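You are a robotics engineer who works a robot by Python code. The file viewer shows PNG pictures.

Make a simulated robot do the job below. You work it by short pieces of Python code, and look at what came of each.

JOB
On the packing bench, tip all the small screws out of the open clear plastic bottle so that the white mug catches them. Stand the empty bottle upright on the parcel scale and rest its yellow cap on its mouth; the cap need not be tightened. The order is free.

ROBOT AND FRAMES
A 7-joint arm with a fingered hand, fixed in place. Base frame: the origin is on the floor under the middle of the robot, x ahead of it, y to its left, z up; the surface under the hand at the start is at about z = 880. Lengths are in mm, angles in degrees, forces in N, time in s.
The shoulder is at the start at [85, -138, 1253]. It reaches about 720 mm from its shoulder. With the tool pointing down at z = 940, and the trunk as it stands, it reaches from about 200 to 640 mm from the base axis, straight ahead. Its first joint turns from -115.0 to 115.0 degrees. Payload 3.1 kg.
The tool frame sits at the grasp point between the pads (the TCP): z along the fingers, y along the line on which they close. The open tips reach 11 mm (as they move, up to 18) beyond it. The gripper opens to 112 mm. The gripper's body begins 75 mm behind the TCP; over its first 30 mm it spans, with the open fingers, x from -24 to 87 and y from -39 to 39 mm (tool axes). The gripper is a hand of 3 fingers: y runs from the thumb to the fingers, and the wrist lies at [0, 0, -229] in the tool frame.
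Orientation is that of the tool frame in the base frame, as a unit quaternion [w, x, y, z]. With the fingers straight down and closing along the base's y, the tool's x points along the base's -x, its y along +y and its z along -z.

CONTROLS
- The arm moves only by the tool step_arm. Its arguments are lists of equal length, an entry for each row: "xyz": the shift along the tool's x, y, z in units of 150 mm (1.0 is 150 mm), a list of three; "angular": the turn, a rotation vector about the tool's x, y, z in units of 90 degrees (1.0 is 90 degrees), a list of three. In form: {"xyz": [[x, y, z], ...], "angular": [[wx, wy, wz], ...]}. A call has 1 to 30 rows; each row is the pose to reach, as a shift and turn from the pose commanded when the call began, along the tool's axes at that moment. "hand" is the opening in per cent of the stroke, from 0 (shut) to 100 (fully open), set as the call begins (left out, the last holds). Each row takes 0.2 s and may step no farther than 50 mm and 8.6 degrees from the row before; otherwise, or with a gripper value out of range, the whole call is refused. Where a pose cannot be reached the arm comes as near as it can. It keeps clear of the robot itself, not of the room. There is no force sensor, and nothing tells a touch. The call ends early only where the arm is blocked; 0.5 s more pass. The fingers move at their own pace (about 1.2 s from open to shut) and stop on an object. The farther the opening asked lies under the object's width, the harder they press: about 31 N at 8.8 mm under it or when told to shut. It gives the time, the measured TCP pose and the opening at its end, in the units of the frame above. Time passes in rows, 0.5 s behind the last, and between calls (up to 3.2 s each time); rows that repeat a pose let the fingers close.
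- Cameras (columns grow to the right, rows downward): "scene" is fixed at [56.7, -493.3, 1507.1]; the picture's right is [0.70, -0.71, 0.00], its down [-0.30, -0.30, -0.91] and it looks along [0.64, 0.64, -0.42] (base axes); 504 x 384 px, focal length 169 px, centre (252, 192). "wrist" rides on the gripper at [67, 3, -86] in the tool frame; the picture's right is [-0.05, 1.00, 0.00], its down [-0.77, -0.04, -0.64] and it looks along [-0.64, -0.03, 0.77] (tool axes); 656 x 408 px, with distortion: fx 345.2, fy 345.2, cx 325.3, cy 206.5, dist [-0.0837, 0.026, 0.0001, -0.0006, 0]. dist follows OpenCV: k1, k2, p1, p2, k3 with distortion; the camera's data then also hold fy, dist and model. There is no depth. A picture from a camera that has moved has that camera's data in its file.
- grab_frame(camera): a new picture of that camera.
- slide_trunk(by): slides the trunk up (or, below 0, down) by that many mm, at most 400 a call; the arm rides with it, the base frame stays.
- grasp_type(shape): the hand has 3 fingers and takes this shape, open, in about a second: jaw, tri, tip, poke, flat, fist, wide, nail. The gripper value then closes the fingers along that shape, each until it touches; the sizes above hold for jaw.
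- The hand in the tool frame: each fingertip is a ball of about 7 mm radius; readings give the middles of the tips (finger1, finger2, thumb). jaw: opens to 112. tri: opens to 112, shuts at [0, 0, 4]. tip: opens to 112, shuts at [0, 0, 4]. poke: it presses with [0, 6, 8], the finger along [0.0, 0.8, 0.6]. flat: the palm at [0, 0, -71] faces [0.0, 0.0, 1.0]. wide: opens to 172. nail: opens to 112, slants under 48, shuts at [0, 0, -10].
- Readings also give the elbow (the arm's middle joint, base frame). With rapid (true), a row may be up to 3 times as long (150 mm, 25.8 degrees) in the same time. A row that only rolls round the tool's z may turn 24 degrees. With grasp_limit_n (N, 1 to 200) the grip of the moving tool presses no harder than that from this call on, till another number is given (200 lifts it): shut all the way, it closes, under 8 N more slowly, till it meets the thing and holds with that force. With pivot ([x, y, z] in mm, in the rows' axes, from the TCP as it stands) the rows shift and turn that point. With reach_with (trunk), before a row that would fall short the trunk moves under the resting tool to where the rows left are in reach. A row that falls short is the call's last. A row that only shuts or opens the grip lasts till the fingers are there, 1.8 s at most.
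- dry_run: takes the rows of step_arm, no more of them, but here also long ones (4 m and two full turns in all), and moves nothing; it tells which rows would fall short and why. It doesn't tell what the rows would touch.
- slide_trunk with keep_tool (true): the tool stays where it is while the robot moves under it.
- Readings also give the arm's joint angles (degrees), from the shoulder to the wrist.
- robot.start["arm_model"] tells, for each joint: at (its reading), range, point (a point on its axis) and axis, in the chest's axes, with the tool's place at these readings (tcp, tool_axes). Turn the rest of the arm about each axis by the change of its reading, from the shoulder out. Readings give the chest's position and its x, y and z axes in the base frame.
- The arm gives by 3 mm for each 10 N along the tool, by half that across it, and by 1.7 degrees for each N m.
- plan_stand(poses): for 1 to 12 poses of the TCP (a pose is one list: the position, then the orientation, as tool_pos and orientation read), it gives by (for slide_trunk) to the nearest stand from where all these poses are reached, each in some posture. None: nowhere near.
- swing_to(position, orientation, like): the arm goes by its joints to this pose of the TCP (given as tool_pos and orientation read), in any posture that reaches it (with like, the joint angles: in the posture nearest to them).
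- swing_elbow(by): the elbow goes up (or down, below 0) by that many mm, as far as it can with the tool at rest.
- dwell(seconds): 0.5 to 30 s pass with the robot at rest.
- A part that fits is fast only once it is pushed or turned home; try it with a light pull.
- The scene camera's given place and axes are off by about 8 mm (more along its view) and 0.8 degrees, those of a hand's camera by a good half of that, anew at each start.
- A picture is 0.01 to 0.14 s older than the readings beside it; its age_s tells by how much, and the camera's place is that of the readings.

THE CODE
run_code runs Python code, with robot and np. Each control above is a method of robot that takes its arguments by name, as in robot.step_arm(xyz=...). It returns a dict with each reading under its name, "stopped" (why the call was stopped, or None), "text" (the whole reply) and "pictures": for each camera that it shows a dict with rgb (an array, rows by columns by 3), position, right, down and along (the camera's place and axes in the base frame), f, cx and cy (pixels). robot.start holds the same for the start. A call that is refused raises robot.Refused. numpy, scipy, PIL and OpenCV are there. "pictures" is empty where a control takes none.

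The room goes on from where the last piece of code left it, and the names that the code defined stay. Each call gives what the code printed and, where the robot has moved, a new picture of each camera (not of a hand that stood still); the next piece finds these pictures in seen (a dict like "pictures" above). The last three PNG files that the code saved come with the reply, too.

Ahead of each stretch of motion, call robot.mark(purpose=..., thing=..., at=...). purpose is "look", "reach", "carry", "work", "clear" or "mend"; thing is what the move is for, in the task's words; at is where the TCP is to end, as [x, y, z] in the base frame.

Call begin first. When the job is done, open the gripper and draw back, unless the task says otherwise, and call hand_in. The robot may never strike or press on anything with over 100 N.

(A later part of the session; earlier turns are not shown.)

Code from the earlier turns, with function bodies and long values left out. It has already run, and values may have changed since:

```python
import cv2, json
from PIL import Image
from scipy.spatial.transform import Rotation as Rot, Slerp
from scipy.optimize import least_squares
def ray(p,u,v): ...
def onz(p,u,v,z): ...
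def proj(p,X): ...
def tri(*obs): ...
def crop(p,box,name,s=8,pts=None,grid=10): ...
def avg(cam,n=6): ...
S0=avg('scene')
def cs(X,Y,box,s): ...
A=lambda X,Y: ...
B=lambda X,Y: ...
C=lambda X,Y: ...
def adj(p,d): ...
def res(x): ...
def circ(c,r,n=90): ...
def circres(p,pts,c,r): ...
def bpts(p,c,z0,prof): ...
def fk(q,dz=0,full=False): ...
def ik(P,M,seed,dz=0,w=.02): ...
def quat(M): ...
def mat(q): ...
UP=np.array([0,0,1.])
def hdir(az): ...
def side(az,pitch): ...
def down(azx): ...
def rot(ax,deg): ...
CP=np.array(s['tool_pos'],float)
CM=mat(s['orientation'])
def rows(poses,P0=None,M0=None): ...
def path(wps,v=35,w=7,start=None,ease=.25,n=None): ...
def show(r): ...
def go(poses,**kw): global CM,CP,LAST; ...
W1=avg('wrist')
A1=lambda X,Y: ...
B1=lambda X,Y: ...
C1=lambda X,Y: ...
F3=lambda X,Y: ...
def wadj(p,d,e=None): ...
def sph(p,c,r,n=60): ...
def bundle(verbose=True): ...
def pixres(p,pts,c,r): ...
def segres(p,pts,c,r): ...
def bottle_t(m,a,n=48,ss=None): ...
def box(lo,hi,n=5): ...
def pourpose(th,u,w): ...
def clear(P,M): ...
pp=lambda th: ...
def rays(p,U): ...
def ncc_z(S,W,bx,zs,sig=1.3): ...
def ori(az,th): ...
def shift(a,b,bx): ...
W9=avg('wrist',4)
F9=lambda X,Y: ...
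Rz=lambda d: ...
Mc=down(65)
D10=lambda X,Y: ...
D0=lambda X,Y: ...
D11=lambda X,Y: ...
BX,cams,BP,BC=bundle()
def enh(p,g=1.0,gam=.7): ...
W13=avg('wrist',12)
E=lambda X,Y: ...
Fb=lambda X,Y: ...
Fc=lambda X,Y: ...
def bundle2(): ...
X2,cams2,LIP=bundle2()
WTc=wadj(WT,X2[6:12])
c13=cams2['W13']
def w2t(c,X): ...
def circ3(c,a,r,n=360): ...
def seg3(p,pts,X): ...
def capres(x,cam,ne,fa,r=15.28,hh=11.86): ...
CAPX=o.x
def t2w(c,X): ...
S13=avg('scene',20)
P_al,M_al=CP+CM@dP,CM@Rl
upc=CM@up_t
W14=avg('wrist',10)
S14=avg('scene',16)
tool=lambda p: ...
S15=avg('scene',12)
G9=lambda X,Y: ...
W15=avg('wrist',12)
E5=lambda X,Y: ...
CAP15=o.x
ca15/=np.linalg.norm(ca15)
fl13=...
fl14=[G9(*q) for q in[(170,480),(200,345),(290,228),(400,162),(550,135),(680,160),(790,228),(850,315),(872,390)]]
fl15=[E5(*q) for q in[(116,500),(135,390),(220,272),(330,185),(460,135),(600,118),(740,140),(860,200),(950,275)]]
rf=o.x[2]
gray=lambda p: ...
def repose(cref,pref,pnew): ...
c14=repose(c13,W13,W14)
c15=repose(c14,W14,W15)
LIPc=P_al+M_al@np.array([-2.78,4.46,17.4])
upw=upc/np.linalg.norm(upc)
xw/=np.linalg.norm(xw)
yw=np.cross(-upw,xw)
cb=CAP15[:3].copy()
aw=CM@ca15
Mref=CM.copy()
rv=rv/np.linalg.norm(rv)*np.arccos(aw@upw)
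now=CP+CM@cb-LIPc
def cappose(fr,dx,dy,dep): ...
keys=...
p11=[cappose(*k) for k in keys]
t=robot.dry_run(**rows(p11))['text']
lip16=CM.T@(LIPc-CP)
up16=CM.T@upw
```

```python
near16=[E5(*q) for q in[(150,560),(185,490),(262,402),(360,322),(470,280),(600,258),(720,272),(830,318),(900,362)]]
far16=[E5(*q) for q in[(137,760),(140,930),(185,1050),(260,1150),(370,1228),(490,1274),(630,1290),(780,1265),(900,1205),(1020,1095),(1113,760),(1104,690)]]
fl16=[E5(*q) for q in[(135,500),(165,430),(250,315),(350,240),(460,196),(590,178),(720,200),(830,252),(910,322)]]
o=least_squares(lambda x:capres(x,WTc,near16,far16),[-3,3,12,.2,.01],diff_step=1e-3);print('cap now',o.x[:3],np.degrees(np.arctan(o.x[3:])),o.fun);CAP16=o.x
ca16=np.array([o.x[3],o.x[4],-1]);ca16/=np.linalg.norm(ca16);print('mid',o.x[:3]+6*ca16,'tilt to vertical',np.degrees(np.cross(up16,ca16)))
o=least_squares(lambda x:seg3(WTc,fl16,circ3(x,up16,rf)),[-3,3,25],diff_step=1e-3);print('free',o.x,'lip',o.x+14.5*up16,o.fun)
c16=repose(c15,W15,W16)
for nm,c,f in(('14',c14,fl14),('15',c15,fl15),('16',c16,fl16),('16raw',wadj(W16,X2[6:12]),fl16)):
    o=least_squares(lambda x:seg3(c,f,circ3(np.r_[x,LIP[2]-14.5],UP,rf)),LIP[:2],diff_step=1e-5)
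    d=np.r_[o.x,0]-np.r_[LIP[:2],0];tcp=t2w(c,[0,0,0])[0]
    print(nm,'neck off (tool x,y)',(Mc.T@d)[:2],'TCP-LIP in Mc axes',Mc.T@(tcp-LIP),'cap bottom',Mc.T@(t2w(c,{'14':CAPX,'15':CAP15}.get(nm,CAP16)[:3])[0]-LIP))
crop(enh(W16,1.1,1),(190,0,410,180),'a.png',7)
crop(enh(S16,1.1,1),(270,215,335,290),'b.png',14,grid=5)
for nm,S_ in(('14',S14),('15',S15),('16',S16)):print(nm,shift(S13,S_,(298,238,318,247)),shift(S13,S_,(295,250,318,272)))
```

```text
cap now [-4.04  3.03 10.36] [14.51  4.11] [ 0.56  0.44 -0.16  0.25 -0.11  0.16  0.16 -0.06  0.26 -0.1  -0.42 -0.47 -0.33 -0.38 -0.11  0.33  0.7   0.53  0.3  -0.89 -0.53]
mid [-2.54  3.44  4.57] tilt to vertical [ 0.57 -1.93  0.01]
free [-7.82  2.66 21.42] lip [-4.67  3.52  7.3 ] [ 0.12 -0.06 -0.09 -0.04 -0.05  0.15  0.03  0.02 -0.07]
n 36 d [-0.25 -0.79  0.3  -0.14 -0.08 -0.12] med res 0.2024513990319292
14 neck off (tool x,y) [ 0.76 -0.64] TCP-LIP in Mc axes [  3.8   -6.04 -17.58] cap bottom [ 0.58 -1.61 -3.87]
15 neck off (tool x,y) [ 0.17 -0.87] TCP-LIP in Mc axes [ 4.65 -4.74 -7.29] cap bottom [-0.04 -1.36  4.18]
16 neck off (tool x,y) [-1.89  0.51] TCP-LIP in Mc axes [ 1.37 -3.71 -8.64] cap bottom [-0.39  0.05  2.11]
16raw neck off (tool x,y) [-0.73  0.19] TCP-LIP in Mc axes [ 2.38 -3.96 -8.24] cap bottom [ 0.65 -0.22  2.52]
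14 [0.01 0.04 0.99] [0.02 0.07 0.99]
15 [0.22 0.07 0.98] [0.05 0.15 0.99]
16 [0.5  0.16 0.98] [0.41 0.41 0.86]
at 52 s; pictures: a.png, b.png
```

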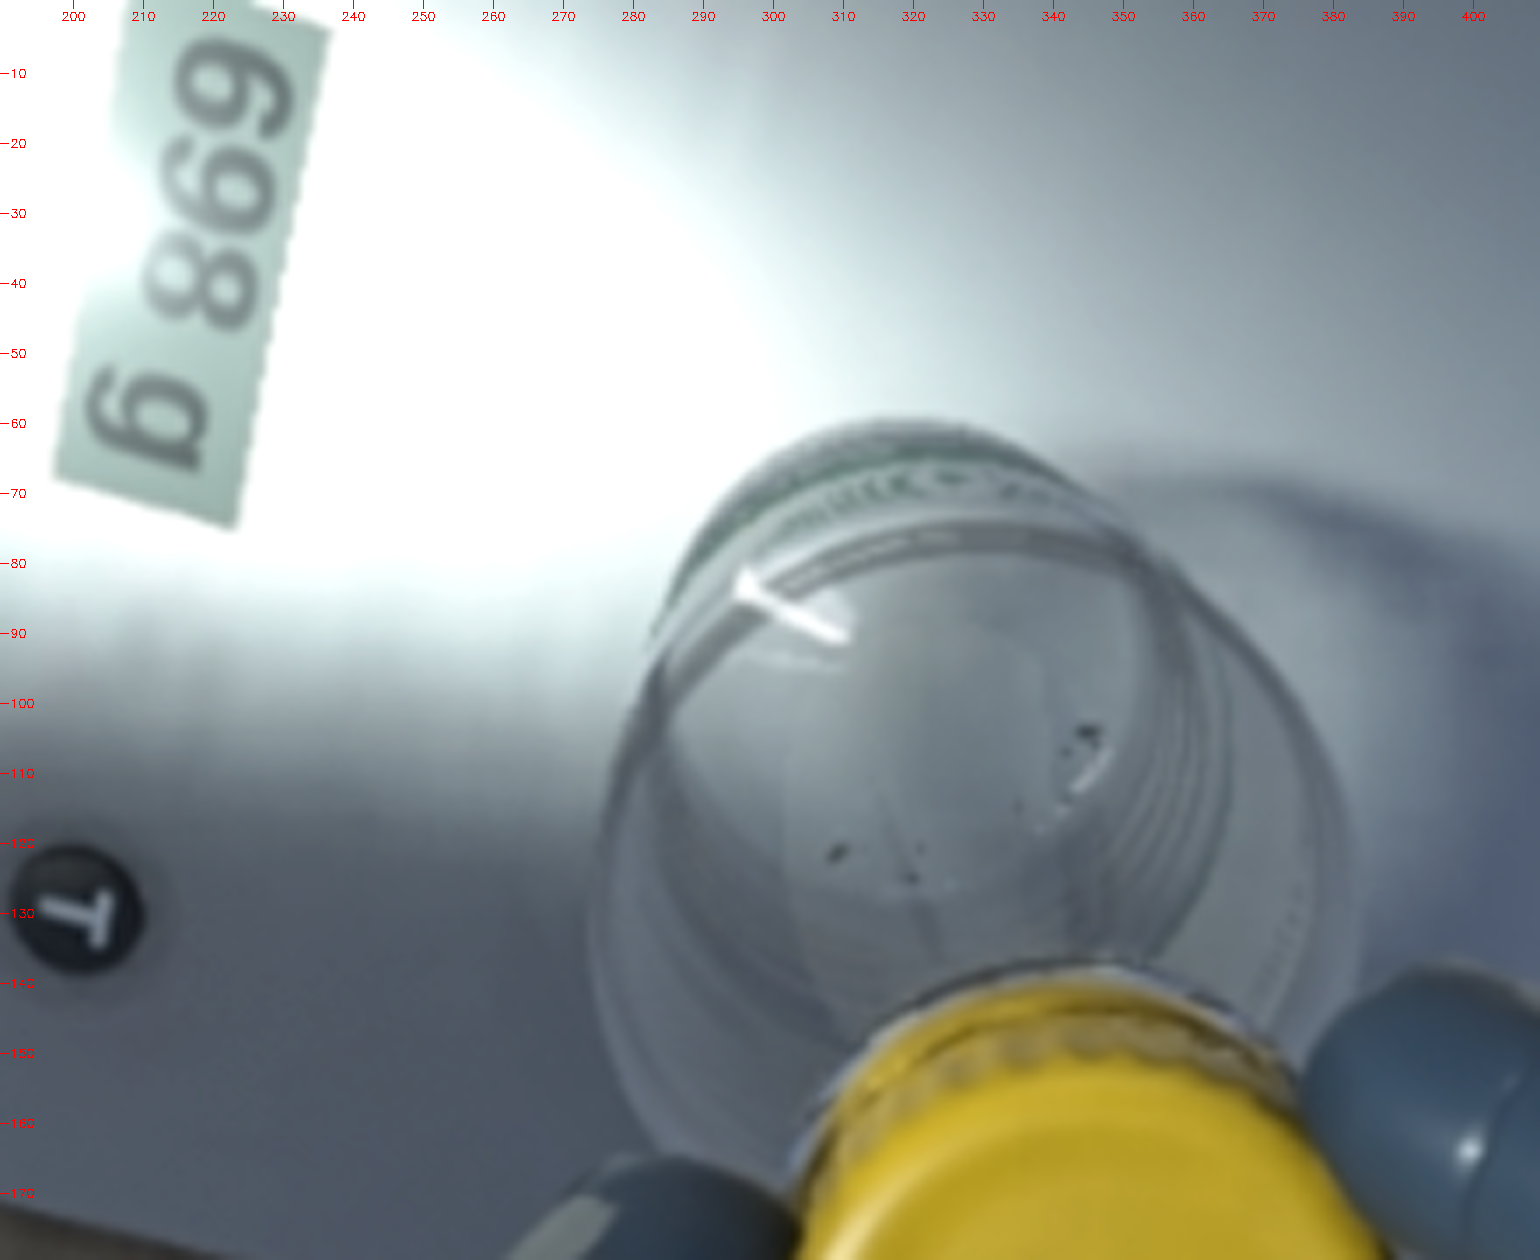

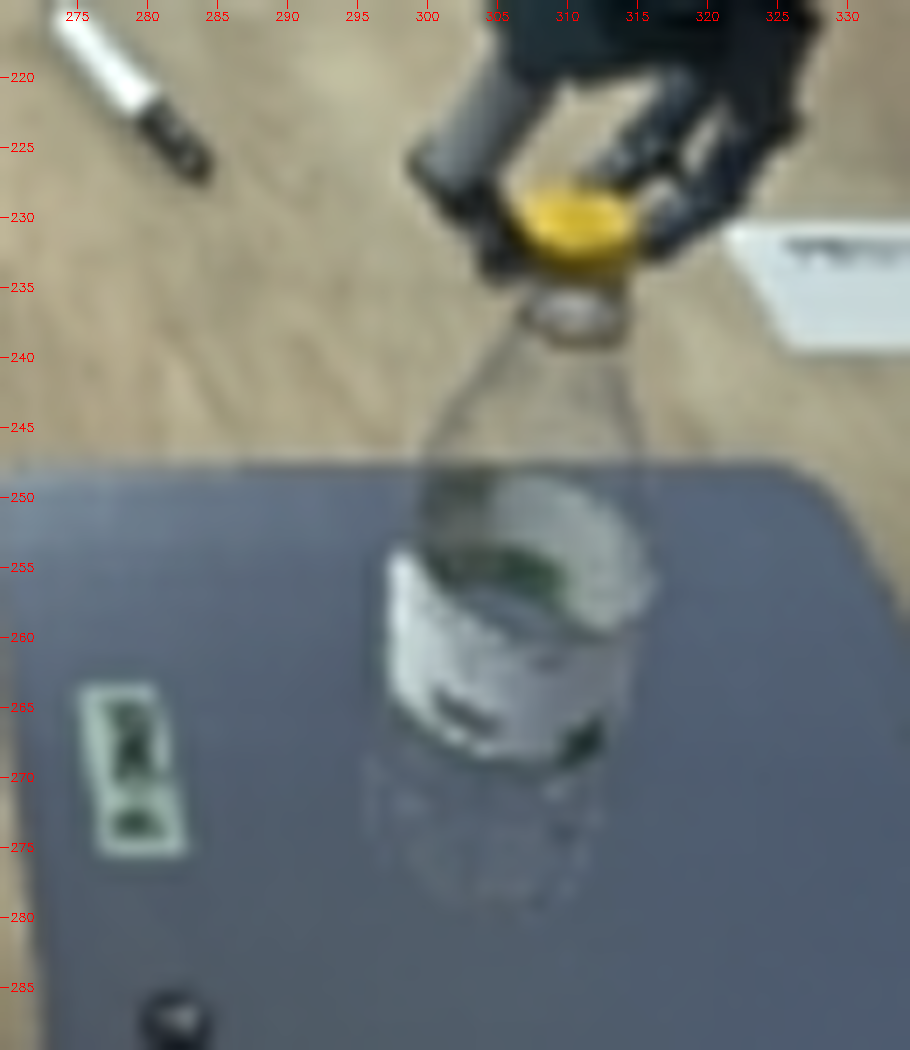

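```python
def about(P,M,pt_t,R,d):
    """turn pose by world rotation R about tool point pt_t, then shift by d"""
    w=P+M@pt_t;M2=R@M;return (w+d-M2@pt_t,M2)
xa=np.array([1,0,0.])-ca16*ca16[0];xa/=np.linalg.norm(xa)
far_t=CAP16[:3]-13.3*xa;near_t=CAP16[:3]+13.3*xa
Rt=lambda deg:Rot.from_rotvec(np.cross(upw,xw)*np.radians(deg)).as_matrix()   # + : near (camera) side down
p12=[about(CP,CM,far_t,Rt(a),upw*z) for a,z in((.3,1.2),(1.2,2.6),(2.5,3.6),(3.5,4.1),(4,4.2))]
robot.mark(purpose='mend',thing='yellow cap, caught on the lip',at=p12[-1][0].tolist())
r=go(p12)
W17=avg('wrist',10);S17=avg('scene',12)
print(shift(S13,S17,(298,238,318,247)))
crop(enh(tool(W17),1.1,1),(290,120,400,242),'a.png',11)
crop(enh(S17,1.1,1),(270,215,335,290),'b.png',14,grid=5)
```

```text
{'t': 53.5, 'stopped': None, 'tool_pos': [544.4, -289.8, 1125.4], 'orientation': [-0.013, 0.84, 0.536, 0.079], 'grip_width': 25.6, 'fingertips': [[9.7, 18.8, 3.7], [-10.8, 22.1, 3.2], [-0.4, -17.0, 2.9]], 'joint angles': [34.3, 0.3, 45.6, 68.3, 9.9, 64.3, -13.8], 'chest position': [2.7, -0.2, 1272.4]}
err [-0.12  2.16  0.26] [-0.17  0.12  0.21]
[ 0.21 -0.02  0.99]
at 54 s; pictures: scene, wrist, a.png, b.png
```

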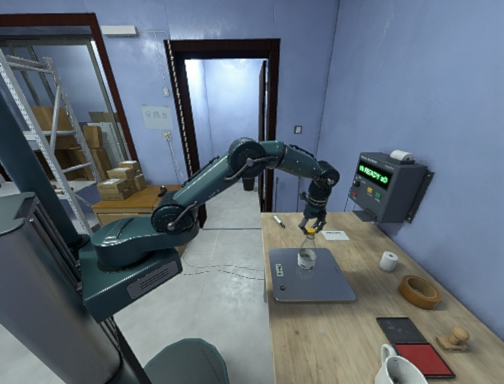

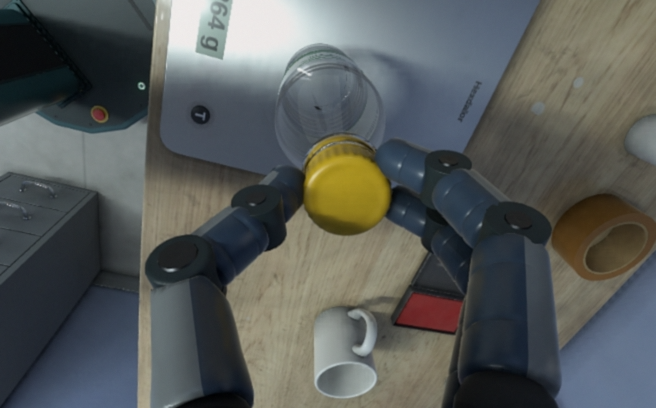

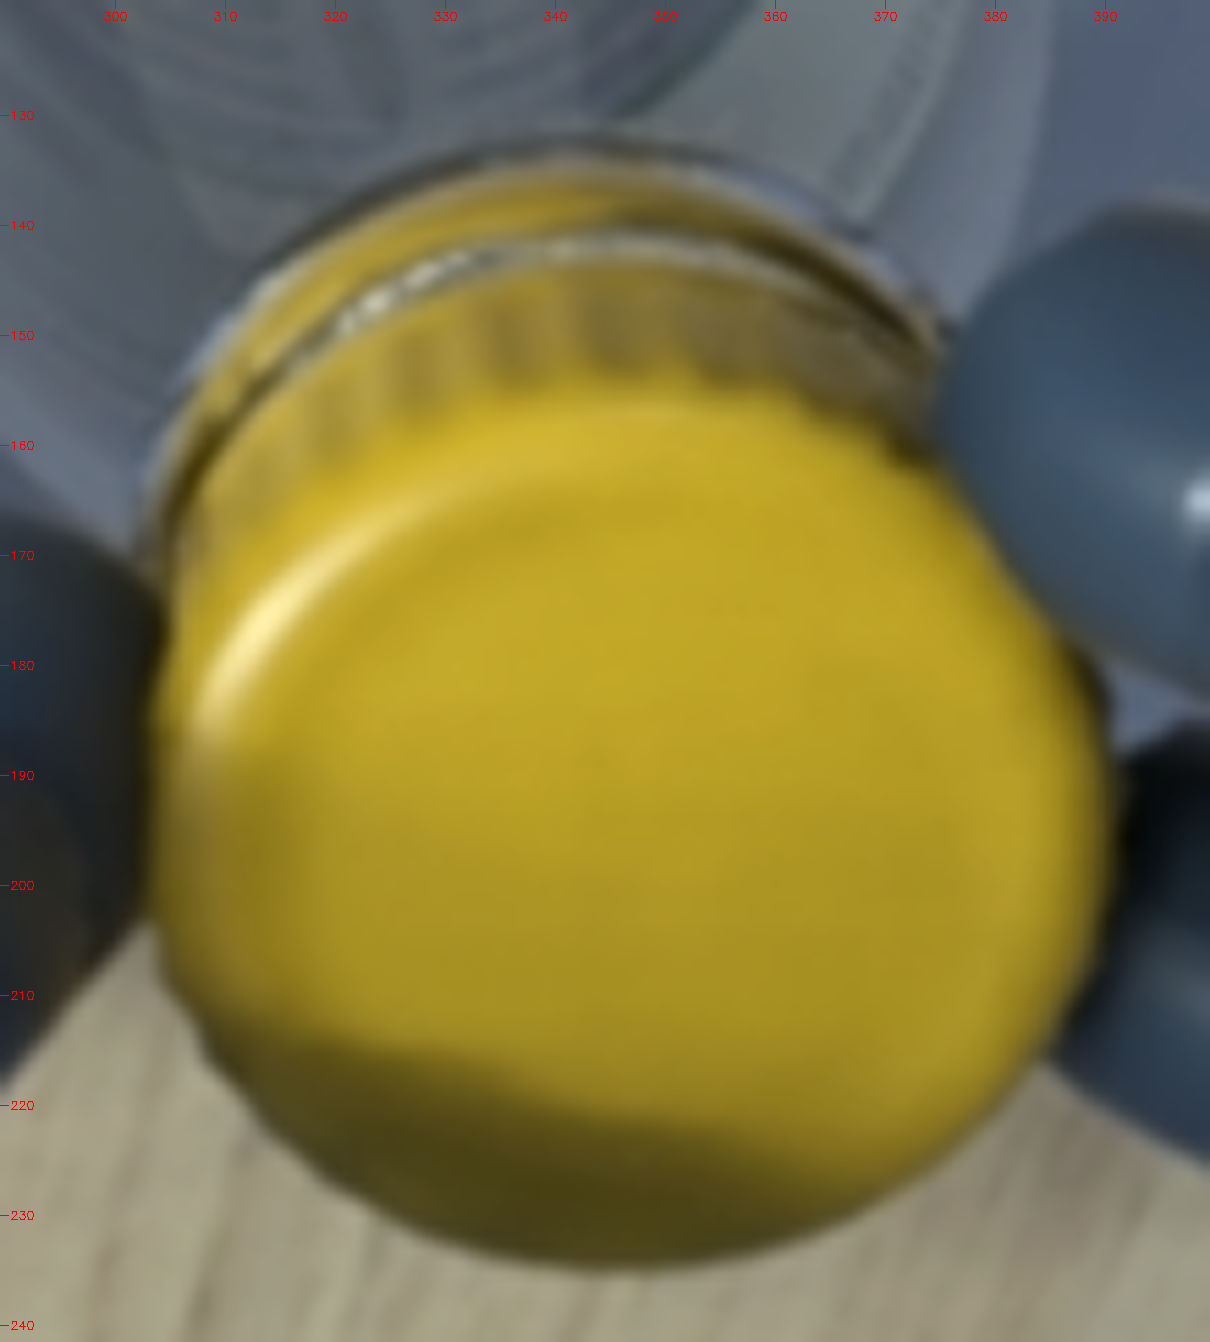

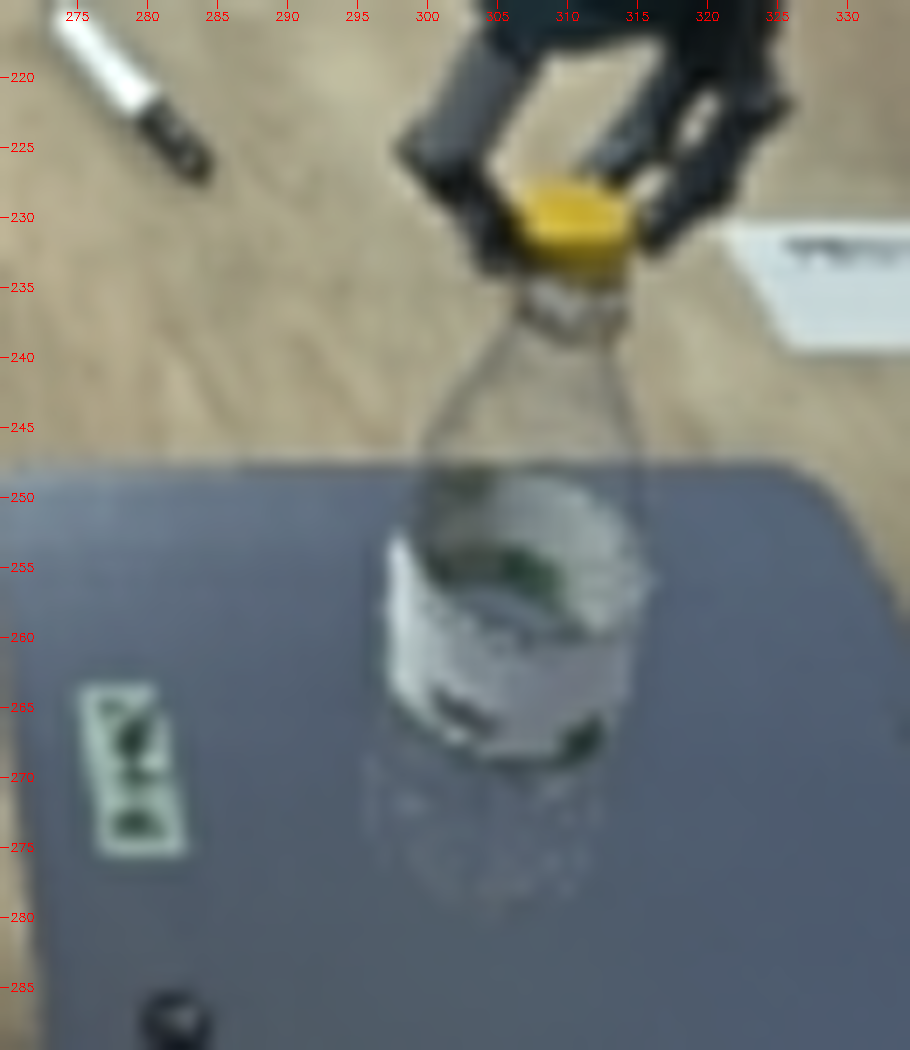

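```python
near17=[E5(*q) for q in[(168,530),(200,465),(260,392),(350,328),(470,280),(600,258),(720,267),(830,306),(915,360)]]
far17=[E5(*q) for q in[(150,860),(160,960),(205,1060),(280,1150),(380,1220),(490,1259),(620,1273),(760,1256),(890,1200),(1010,1098),(1116,770),(1106,690)]]
fl17=[E5(*q) for q in[(130,520),(160,410),(240,285),(350,185),(460,143),(570,128),(700,142),(820,198),(930,288)]]
up17=CM.T@upw
o=least_squares(lambda x:capres(x,WTc,near17,far17),[-3,3,12,.2,.01],diff_step=1e-3);print('cap now',o.x[:3],np.degrees(np.arctan(o.x[3:])),o.fun);CAP17=o.x
ca17=np.array([o.x[3],o.x[4],-1]);ca17/=np.linalg.norm(ca17);print('mid',o.x[:3]+6*ca17,'tilt to vertical',np.degrees(np.cross(up17,ca17)))
o=least_squares(lambda x:seg3(WTc,fl17,circ3(x,up17,rf)),[-3,3,25],diff_step=1e-3);print('free',o.x,'lip',o.x+14.5*up17,o.fun)
c17=repose(c15,W15,W17)
for nm,c,f in(('17',c17,fl17),('17raw',wadj(W17,X2[6:12]),fl17)):
    o=least_squares(lambda x:seg3(c,f,circ3(np.r_[x,LIP[2]-14.5],UP,rf)),LIP[:2],diff_step=1e-5)
    d=np.r_[o.x,0]-np.r_[LIP[:2],0];tcp=t2w(c,[0,0,0])[0]
    print(nm,'neck off (tool x,y)',(Mc.T@d)[:2],'TCP-LIP in Mc axes',Mc.T@(tcp-LIP),'cap bottom',Mc.T@(t2w(c,CAP17[:3])[0]-LIP))
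crop(enh(W17,1.1,1),(190,0,410,180),'a.png',7)
crop(enh(W1,1.3,1),(300,168,358,222),'b.png',20,grid=5)
crop(enh(W9,1.3,1),(295,330,385,408),'c.png',14,grid=5)
```

```text
cap now [-4.21  3.15 11.4 ] [11.62  5.14] [ 0.33  0.65  0.66  0.17 -0.35 -0.27 -0.    0.18  0.57 -0.71 -0.29 -0.39 -0.36 -0.15 -0.08  0.12  0.63  0.71  0.43 -0.99 -0.71]
mid [-3.01  3.67  5.55] tilt to vertical [ 1.6  -3.04  0.05]
free [-7.64  2.87 25.63] lip [-5.49  3.75 11.32] [ 0.23 -0.23 -0.44  0.44  0.18  0.02 -0.01 -0.44  0.24]
n 38 d [-0.33  0.05  0.88 -0.16 -0.2  -0.2 ] med res 0.387793472673593
17 neck off (tool x,y) [0.61 0.35] TCP-LIP in Mc axes [ 3.81 -4.08 -9.48] cap bottom [ 1.25 -0.18  2.18]
17raw neck off (tool x,y) [1.18 0.31] TCP-LIP in Mc axes [ 4.03 -4.   -8.51] cap bottom [ 1.5  -0.14  3.17]
at 54 s; pictures: a.png, b.png, c.png
```

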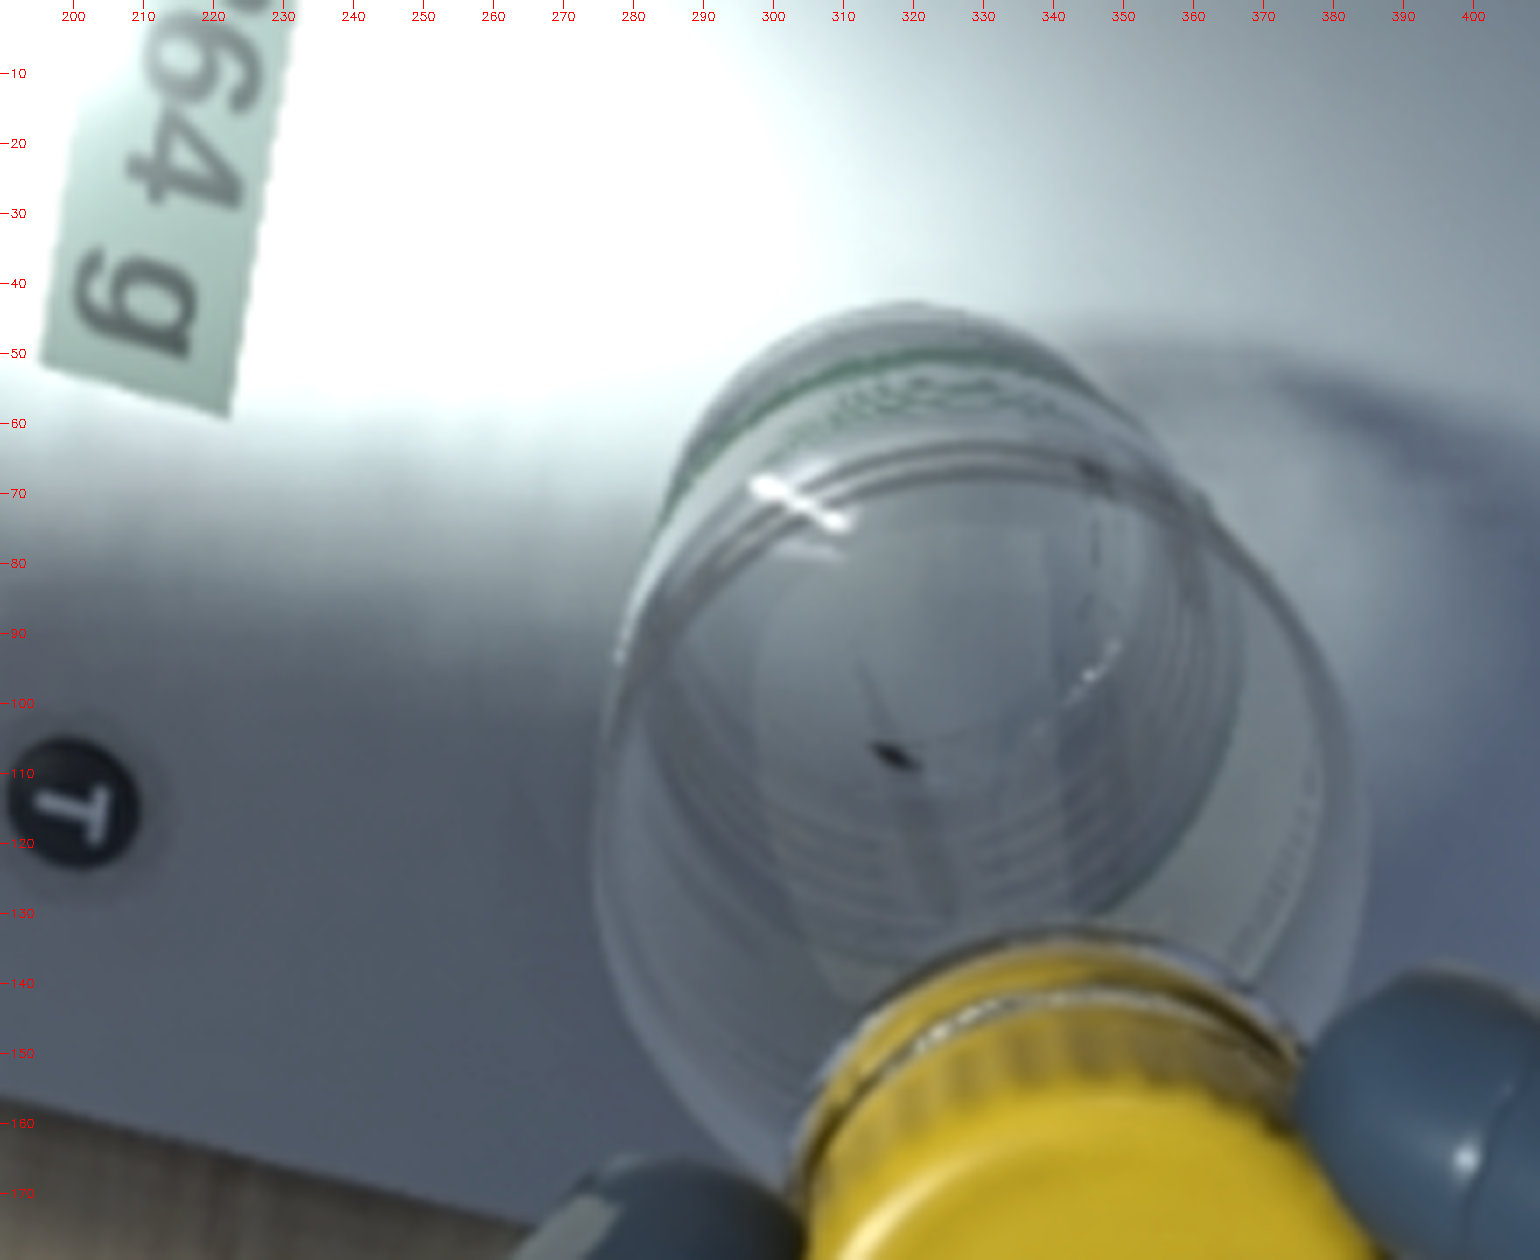

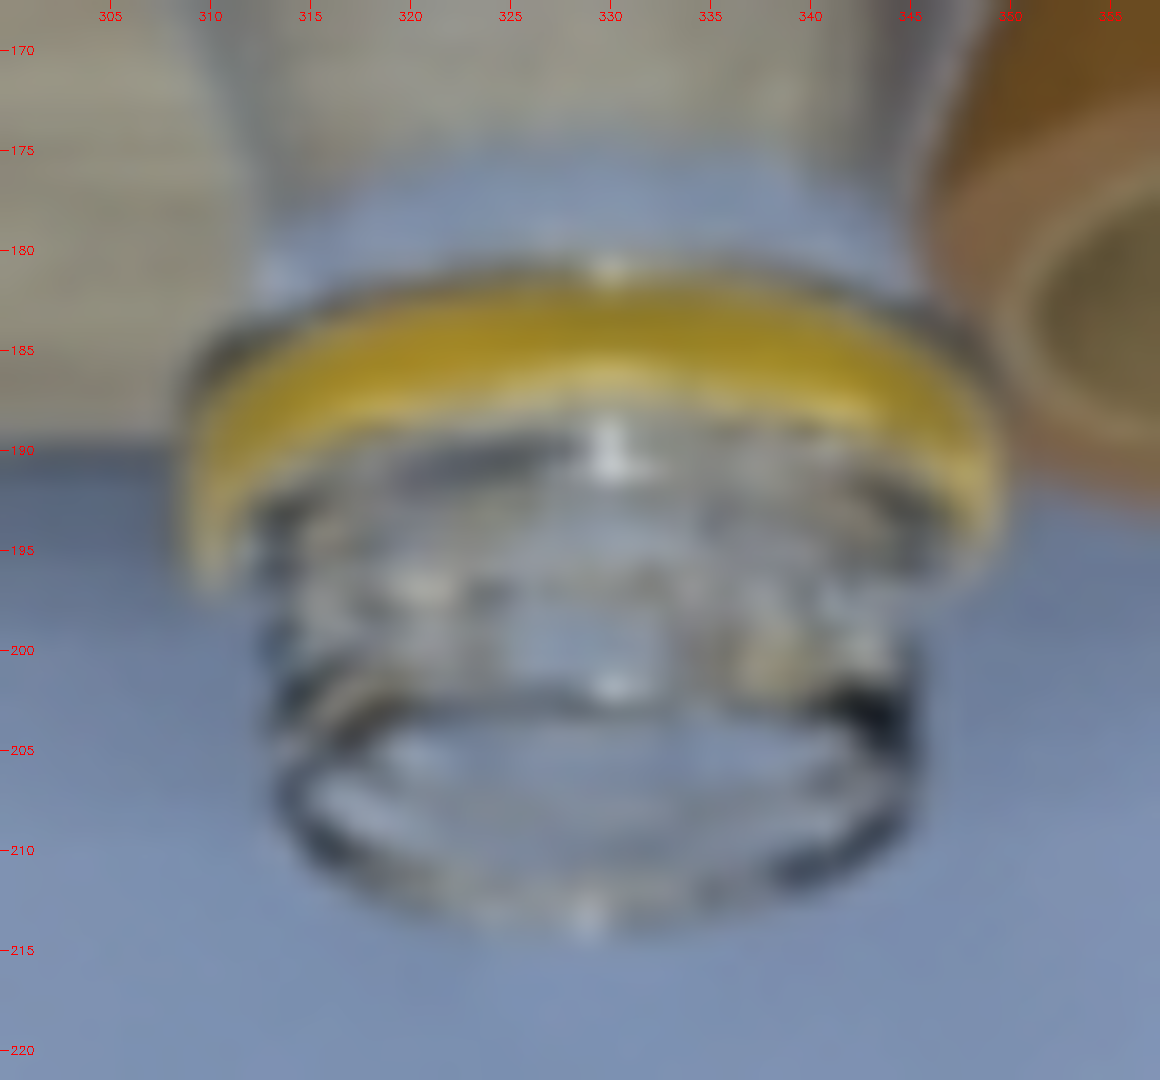

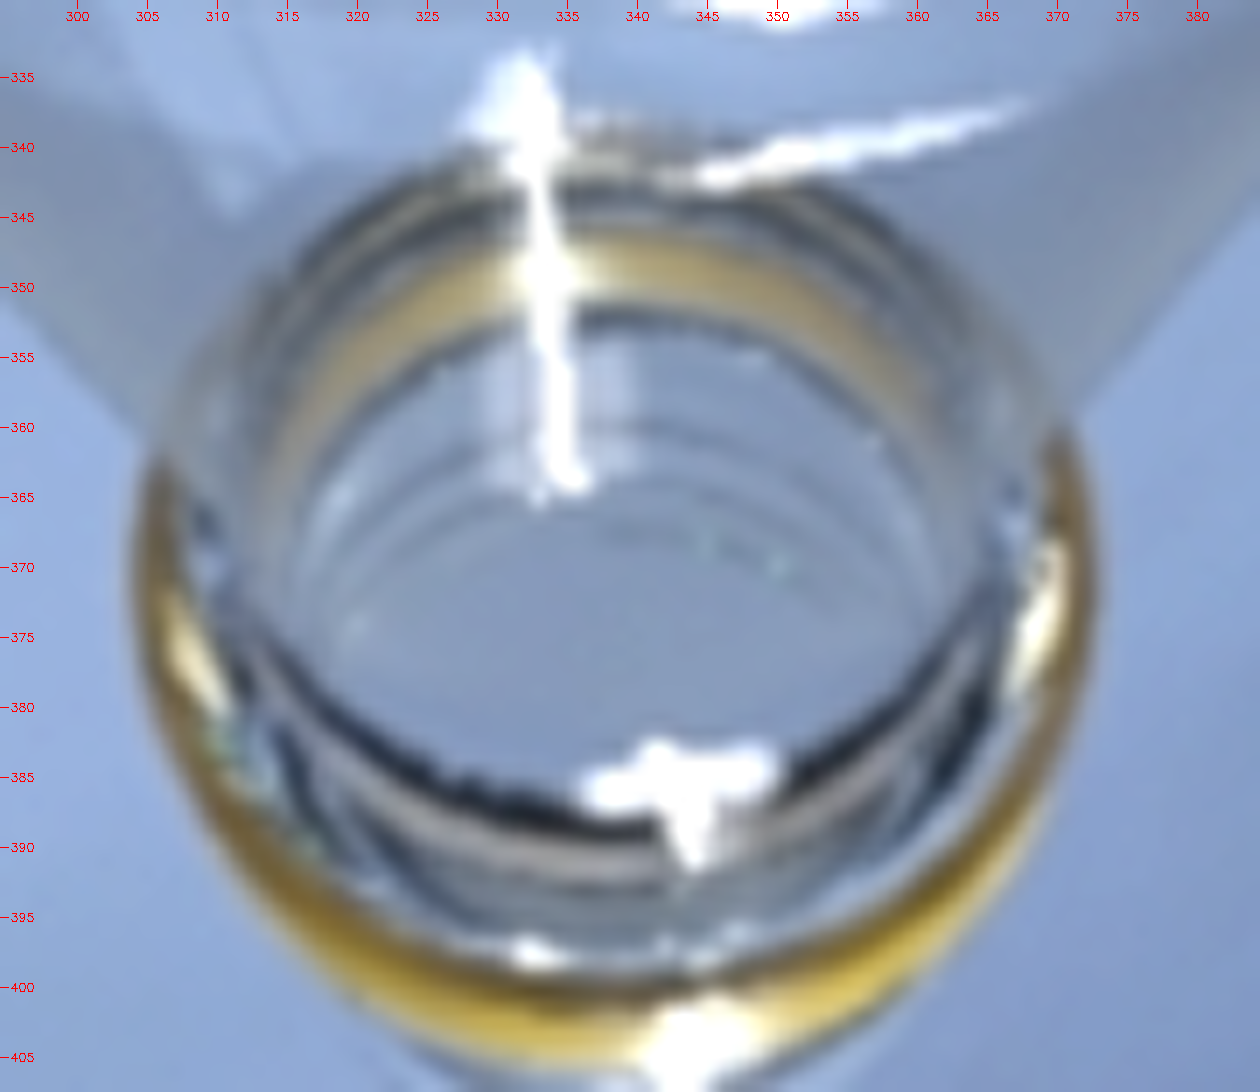

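```python
xa=np.array([1,0,0.])-ca17*ca17[0];xa/=np.linalg.norm(xa);far_t=CAP17[:3]-13.3*xa
Ry=lambda deg:Rot.from_rotvec(xw*np.radians(deg)).as_matrix()
p13=[about(CP,CM,far_t,Rt(a),upw*z+xw*x) for a,z,x in((1,1.2,0),(3,2.7,0),(5,3.7,0),(6,4.1,-.4),(6,4.1,-1.3),(6,4.1,-2.1),(6,4.1,-2.5))]
robot.mark(purpose='mend',thing='yellow cap, caught on the lip',at=p13[-1][0].tolist())
r=go(p13)
W18=avg('wrist',10);S18=avg('scene',12)
print(shift(S13,S18,(298,238,318,247)))
crop(enh(tool(W18),1.2,1),(290,120,400,242),'a.png',11)
crop(enh(S18,1.1,1),(270,215,335,290),'b.png',14,grid=5)
crop(enh(W18,1.1,1),(180,0,410,180),'c.png',7)
```

```text
{'t': 55.2, 'stopped': None, 'tool_pos': [542.9, -292.6, 1126.6], 'orientation': [0.012, 0.841, 0.539, 0.036], 'grip_width': 25.2, 'fingertips': [[9.7, 18.8, 3.7], [-10.3, 22.1, 3.8], [-0.4, -17.0, 2.9]], 'joint angles': [32.3, 0.2, 44.6, 69.3, 3.6, 63.0, -9.3], 'chest position': [3.1, -0.3, 1272.4]}
err [-1.01  0.66 -0.93] [0.19 0.22 0.28]
[0.63 0.13 0.98]
at 55 s; pictures: scene, wrist, a.png, b.png, c.png
```

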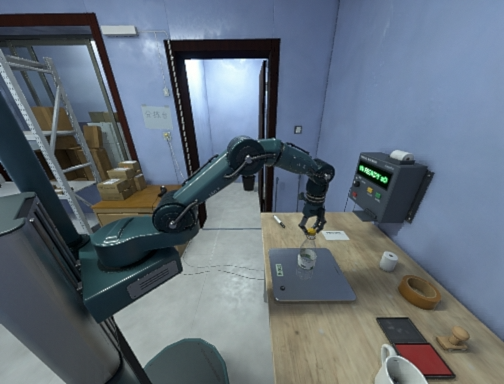

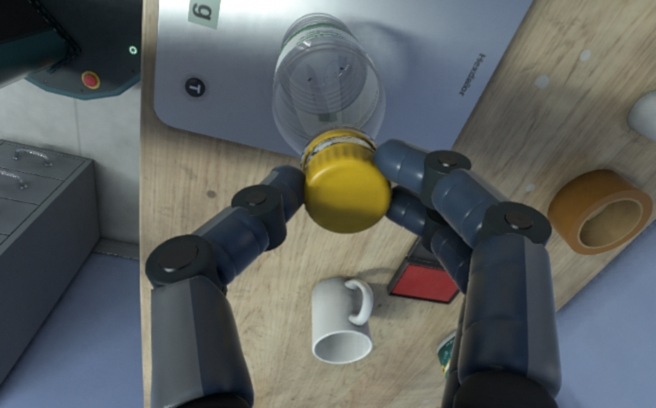

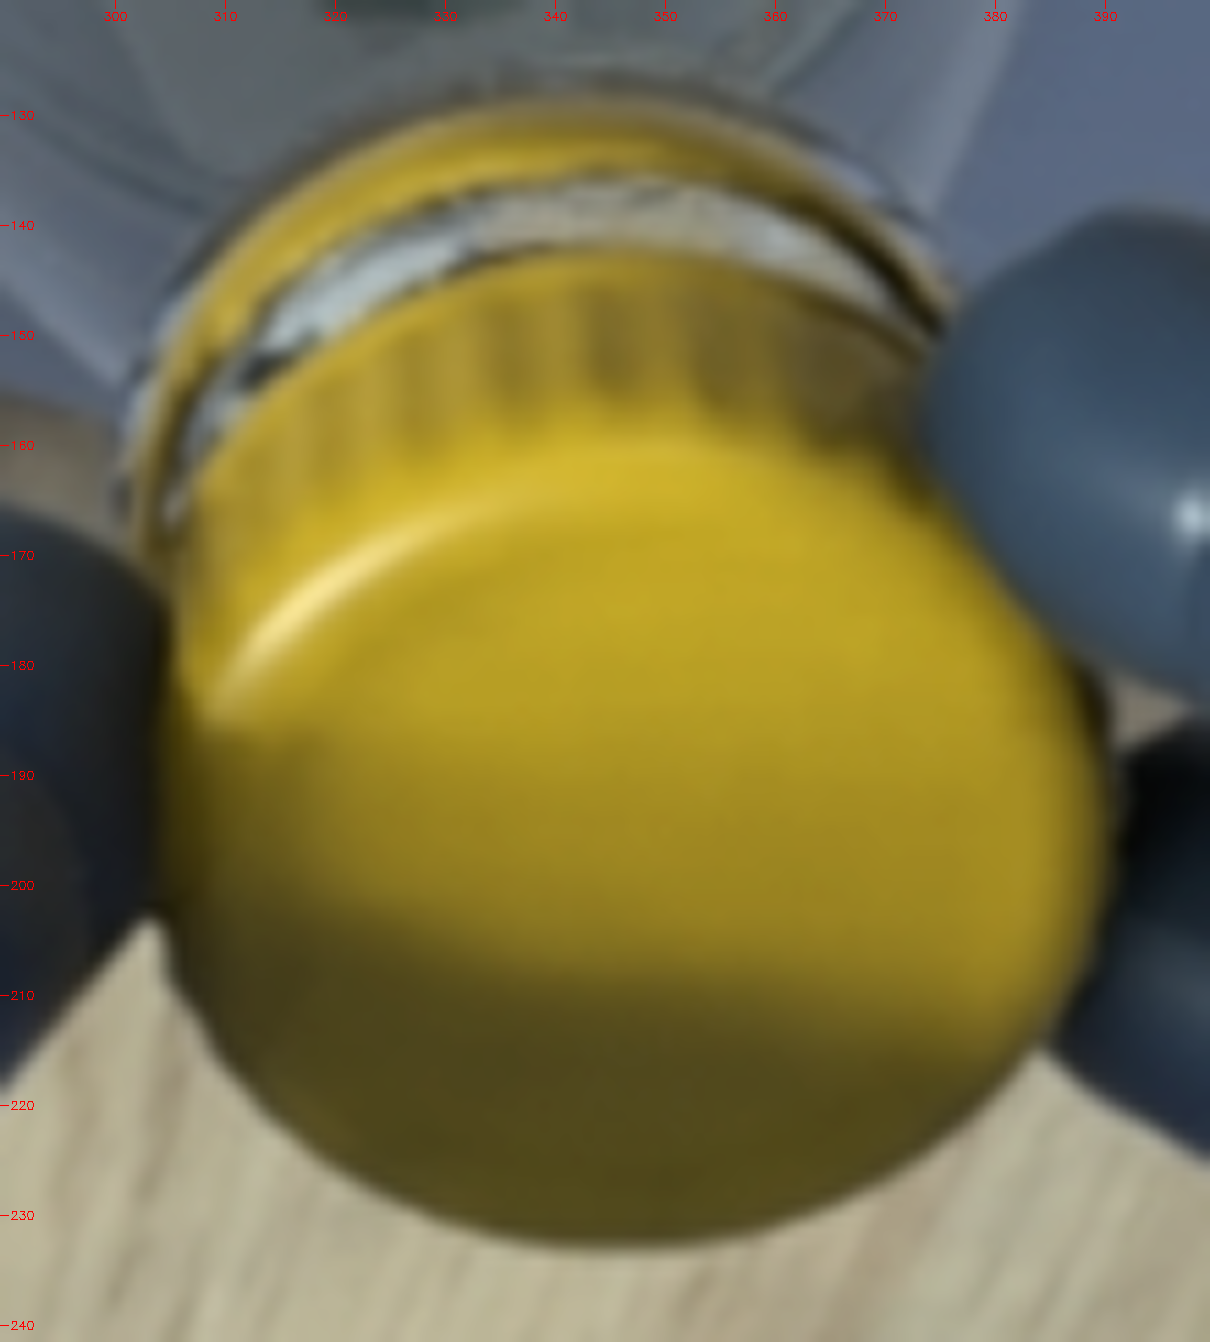

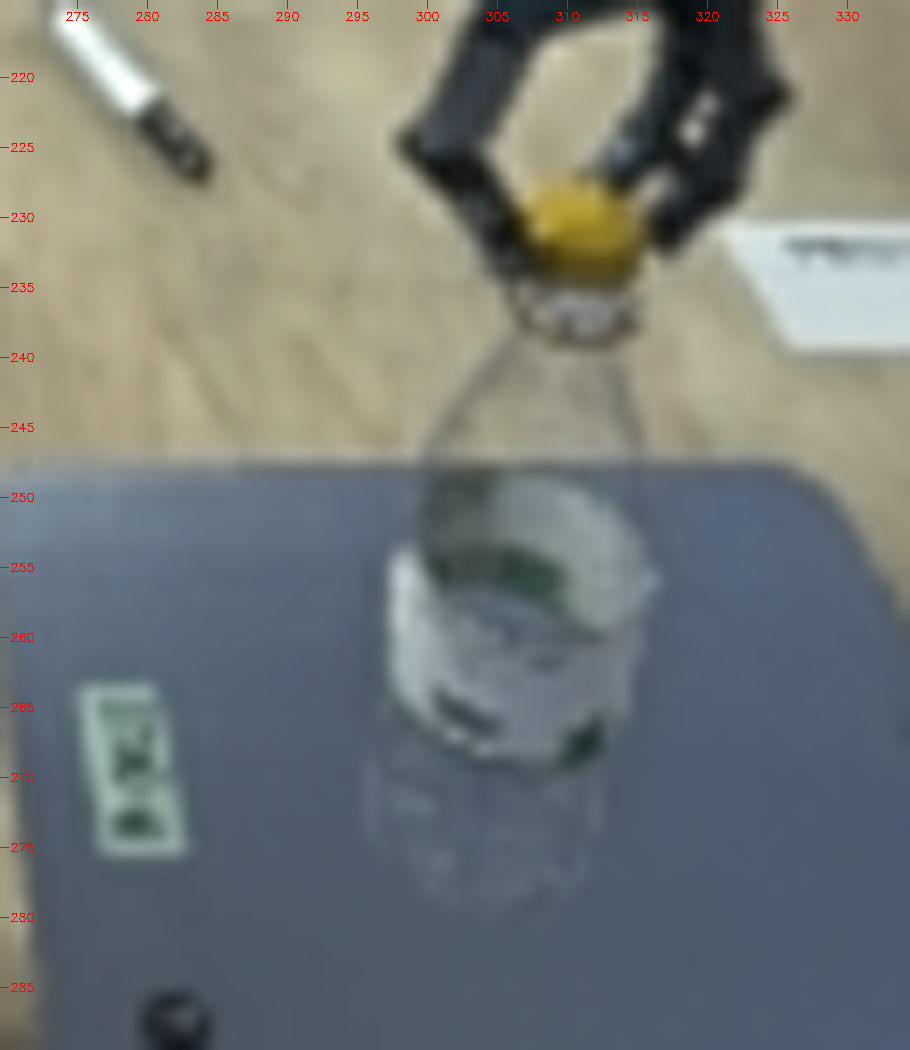

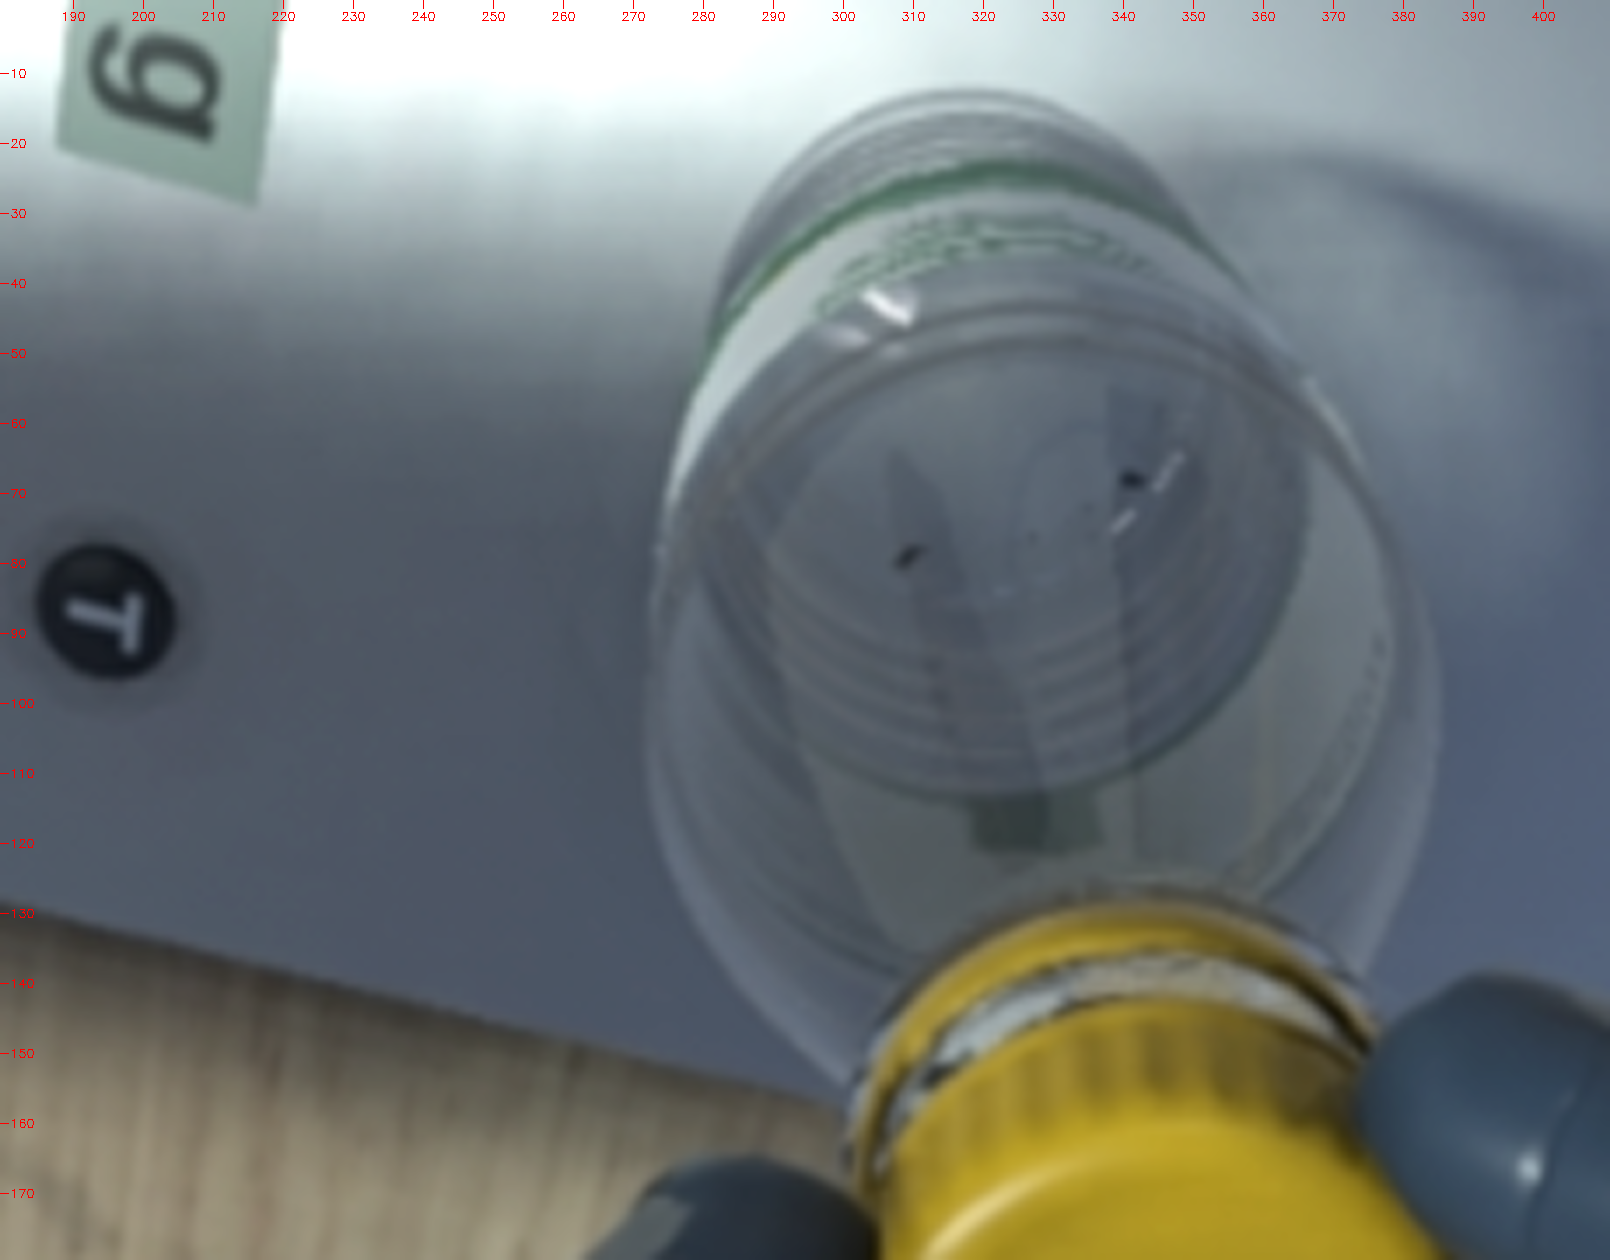

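```python
near18=[E5(*q) for q in[(168,560),(195,485),(260,398),(350,328),(470,275),(620,248),(740,262),(840,302),(920,355)]]
far18=[E5(*q) for q in[(162,930),(178,1000),(215,1065),(290,1148),(390,1208),(500,1241),(630,1251),(770,1234),(890,1184),(1010,1083),(1117,770),(1108,690)]]
fl18=[E5(*q) for q in[(115,490),(135,370),(215,235),(330,135),(460,82),(590,66),(720,84),(840,140),(940,225)]]
up18=CM.T@upw
o=least_squares(lambda x:capres(x,WTc,near18,far18),[-3,3,12,.2,.01],diff_step=1e-3);print('cap now',o.x[:3],np.degrees(np.arctan(o.x[3:])),o.fun);CAP18=o.x
ca18=np.array([o.x[3],o.x[4],-1]);ca18/=np.linalg.norm(ca18);print('mid',o.x[:3]+6*ca18,'tilt to vertical',np.degrees(np.cross(up18,ca18)))
o=least_squares(lambda x:seg3(WTc,fl18,circ3(x,up18,rf)),[-3,3,25],diff_step=1e-3);print('free',o.x,'lip',o.x+14.5*up18,o.fun)
c18=repose(c15,W15,W18)
for nm,c,f in(('18',c18,fl18),('18raw',wadj(W18,X2[6:12]),fl18)):
    o=least_squares(lambda x:seg3(c,f,circ3(np.r_[x,LIP[2]-14.5],UP,rf)),LIP[:2],diff_step=1e-5)
    d=np.r_[o.x,0]-np.r_[LIP[:2],0];tcp=t2w(c,[0,0,0])[0]
    print(nm,'neck off (tool x,y)',(Mc.T@d)[:2],'TCP-LIP in Mc axes',Mc.T@(tcp-LIP),'cap bottom',Mc.T@(t2w(c,CAP18[:3])[0]-LIP))
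# displays side by side, turned upright
ims=[]
for S_ in(S0,S13,S15,S16,S17,S18):
    a=cv2.resize(np.ascontiguousarray(S_['rgb'][261:278,273:285]),None,fx=20,fy=20,interpolation=cv2.INTER_LANCZOS4);ims.append(np.rot90(a,1))
Image.fromarray(np.vstack([np.hstack(ims[:3]),np.hstack(ims[3:])])).save('a.png')
ims=[cv2.resize(np.ascontiguousarray(enh(S_,1.2,1)['rgb'][222:244,300:322]),None,fx=20,fy=20,interpolation=cv2.INTER_LANCZOS4) for S_ in(S13,S14,S15,S16,S17,S18)]
Image.fromarray(np.vstack([np.hstack(ims[:3]),np.hstack(ims[3:])])).save('b.png')
```

```text
cap now [-4.36  3.55 12.47] [9.23 2.85] [-0.04  0.43  0.34  0.   -0.27  0.06  0.13 -0.01  0.11 -0.73 -0.03  0.01  0.2   0.03 -0.22 -0.26  0.32  0.49  0.16 -0.58 -0.1 ]
mid [-3.39  3.84  6.56] tilt to vertical [-0.63 -6.65 -0.43]
free [-3.66  2.76 23.62] lip [-3.02  3.64  9.16] [ 0.06 -0.04 -0.2   0.16  0.1   0.04 -0.01 -0.25  0.15]
n 90 d [-0.47  1.3   0.68 -0.14 -0.14 -0.12] med res 0.21772215150790353
18 neck off (tool x,y) [-1.87  0.53] TCP-LIP in Mc axes [  1.32  -3.81 -10.52] cap bottom [-2.47  0.56  1.88]
18raw neck off (tool x,y) [-2.37  1.22] TCP-LIP in Mc axes [ 0.46 -3.02 -9.73] cap bottom [-3.3   1.32  2.68]
at 55 s; pictures: a.png, b.png
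```

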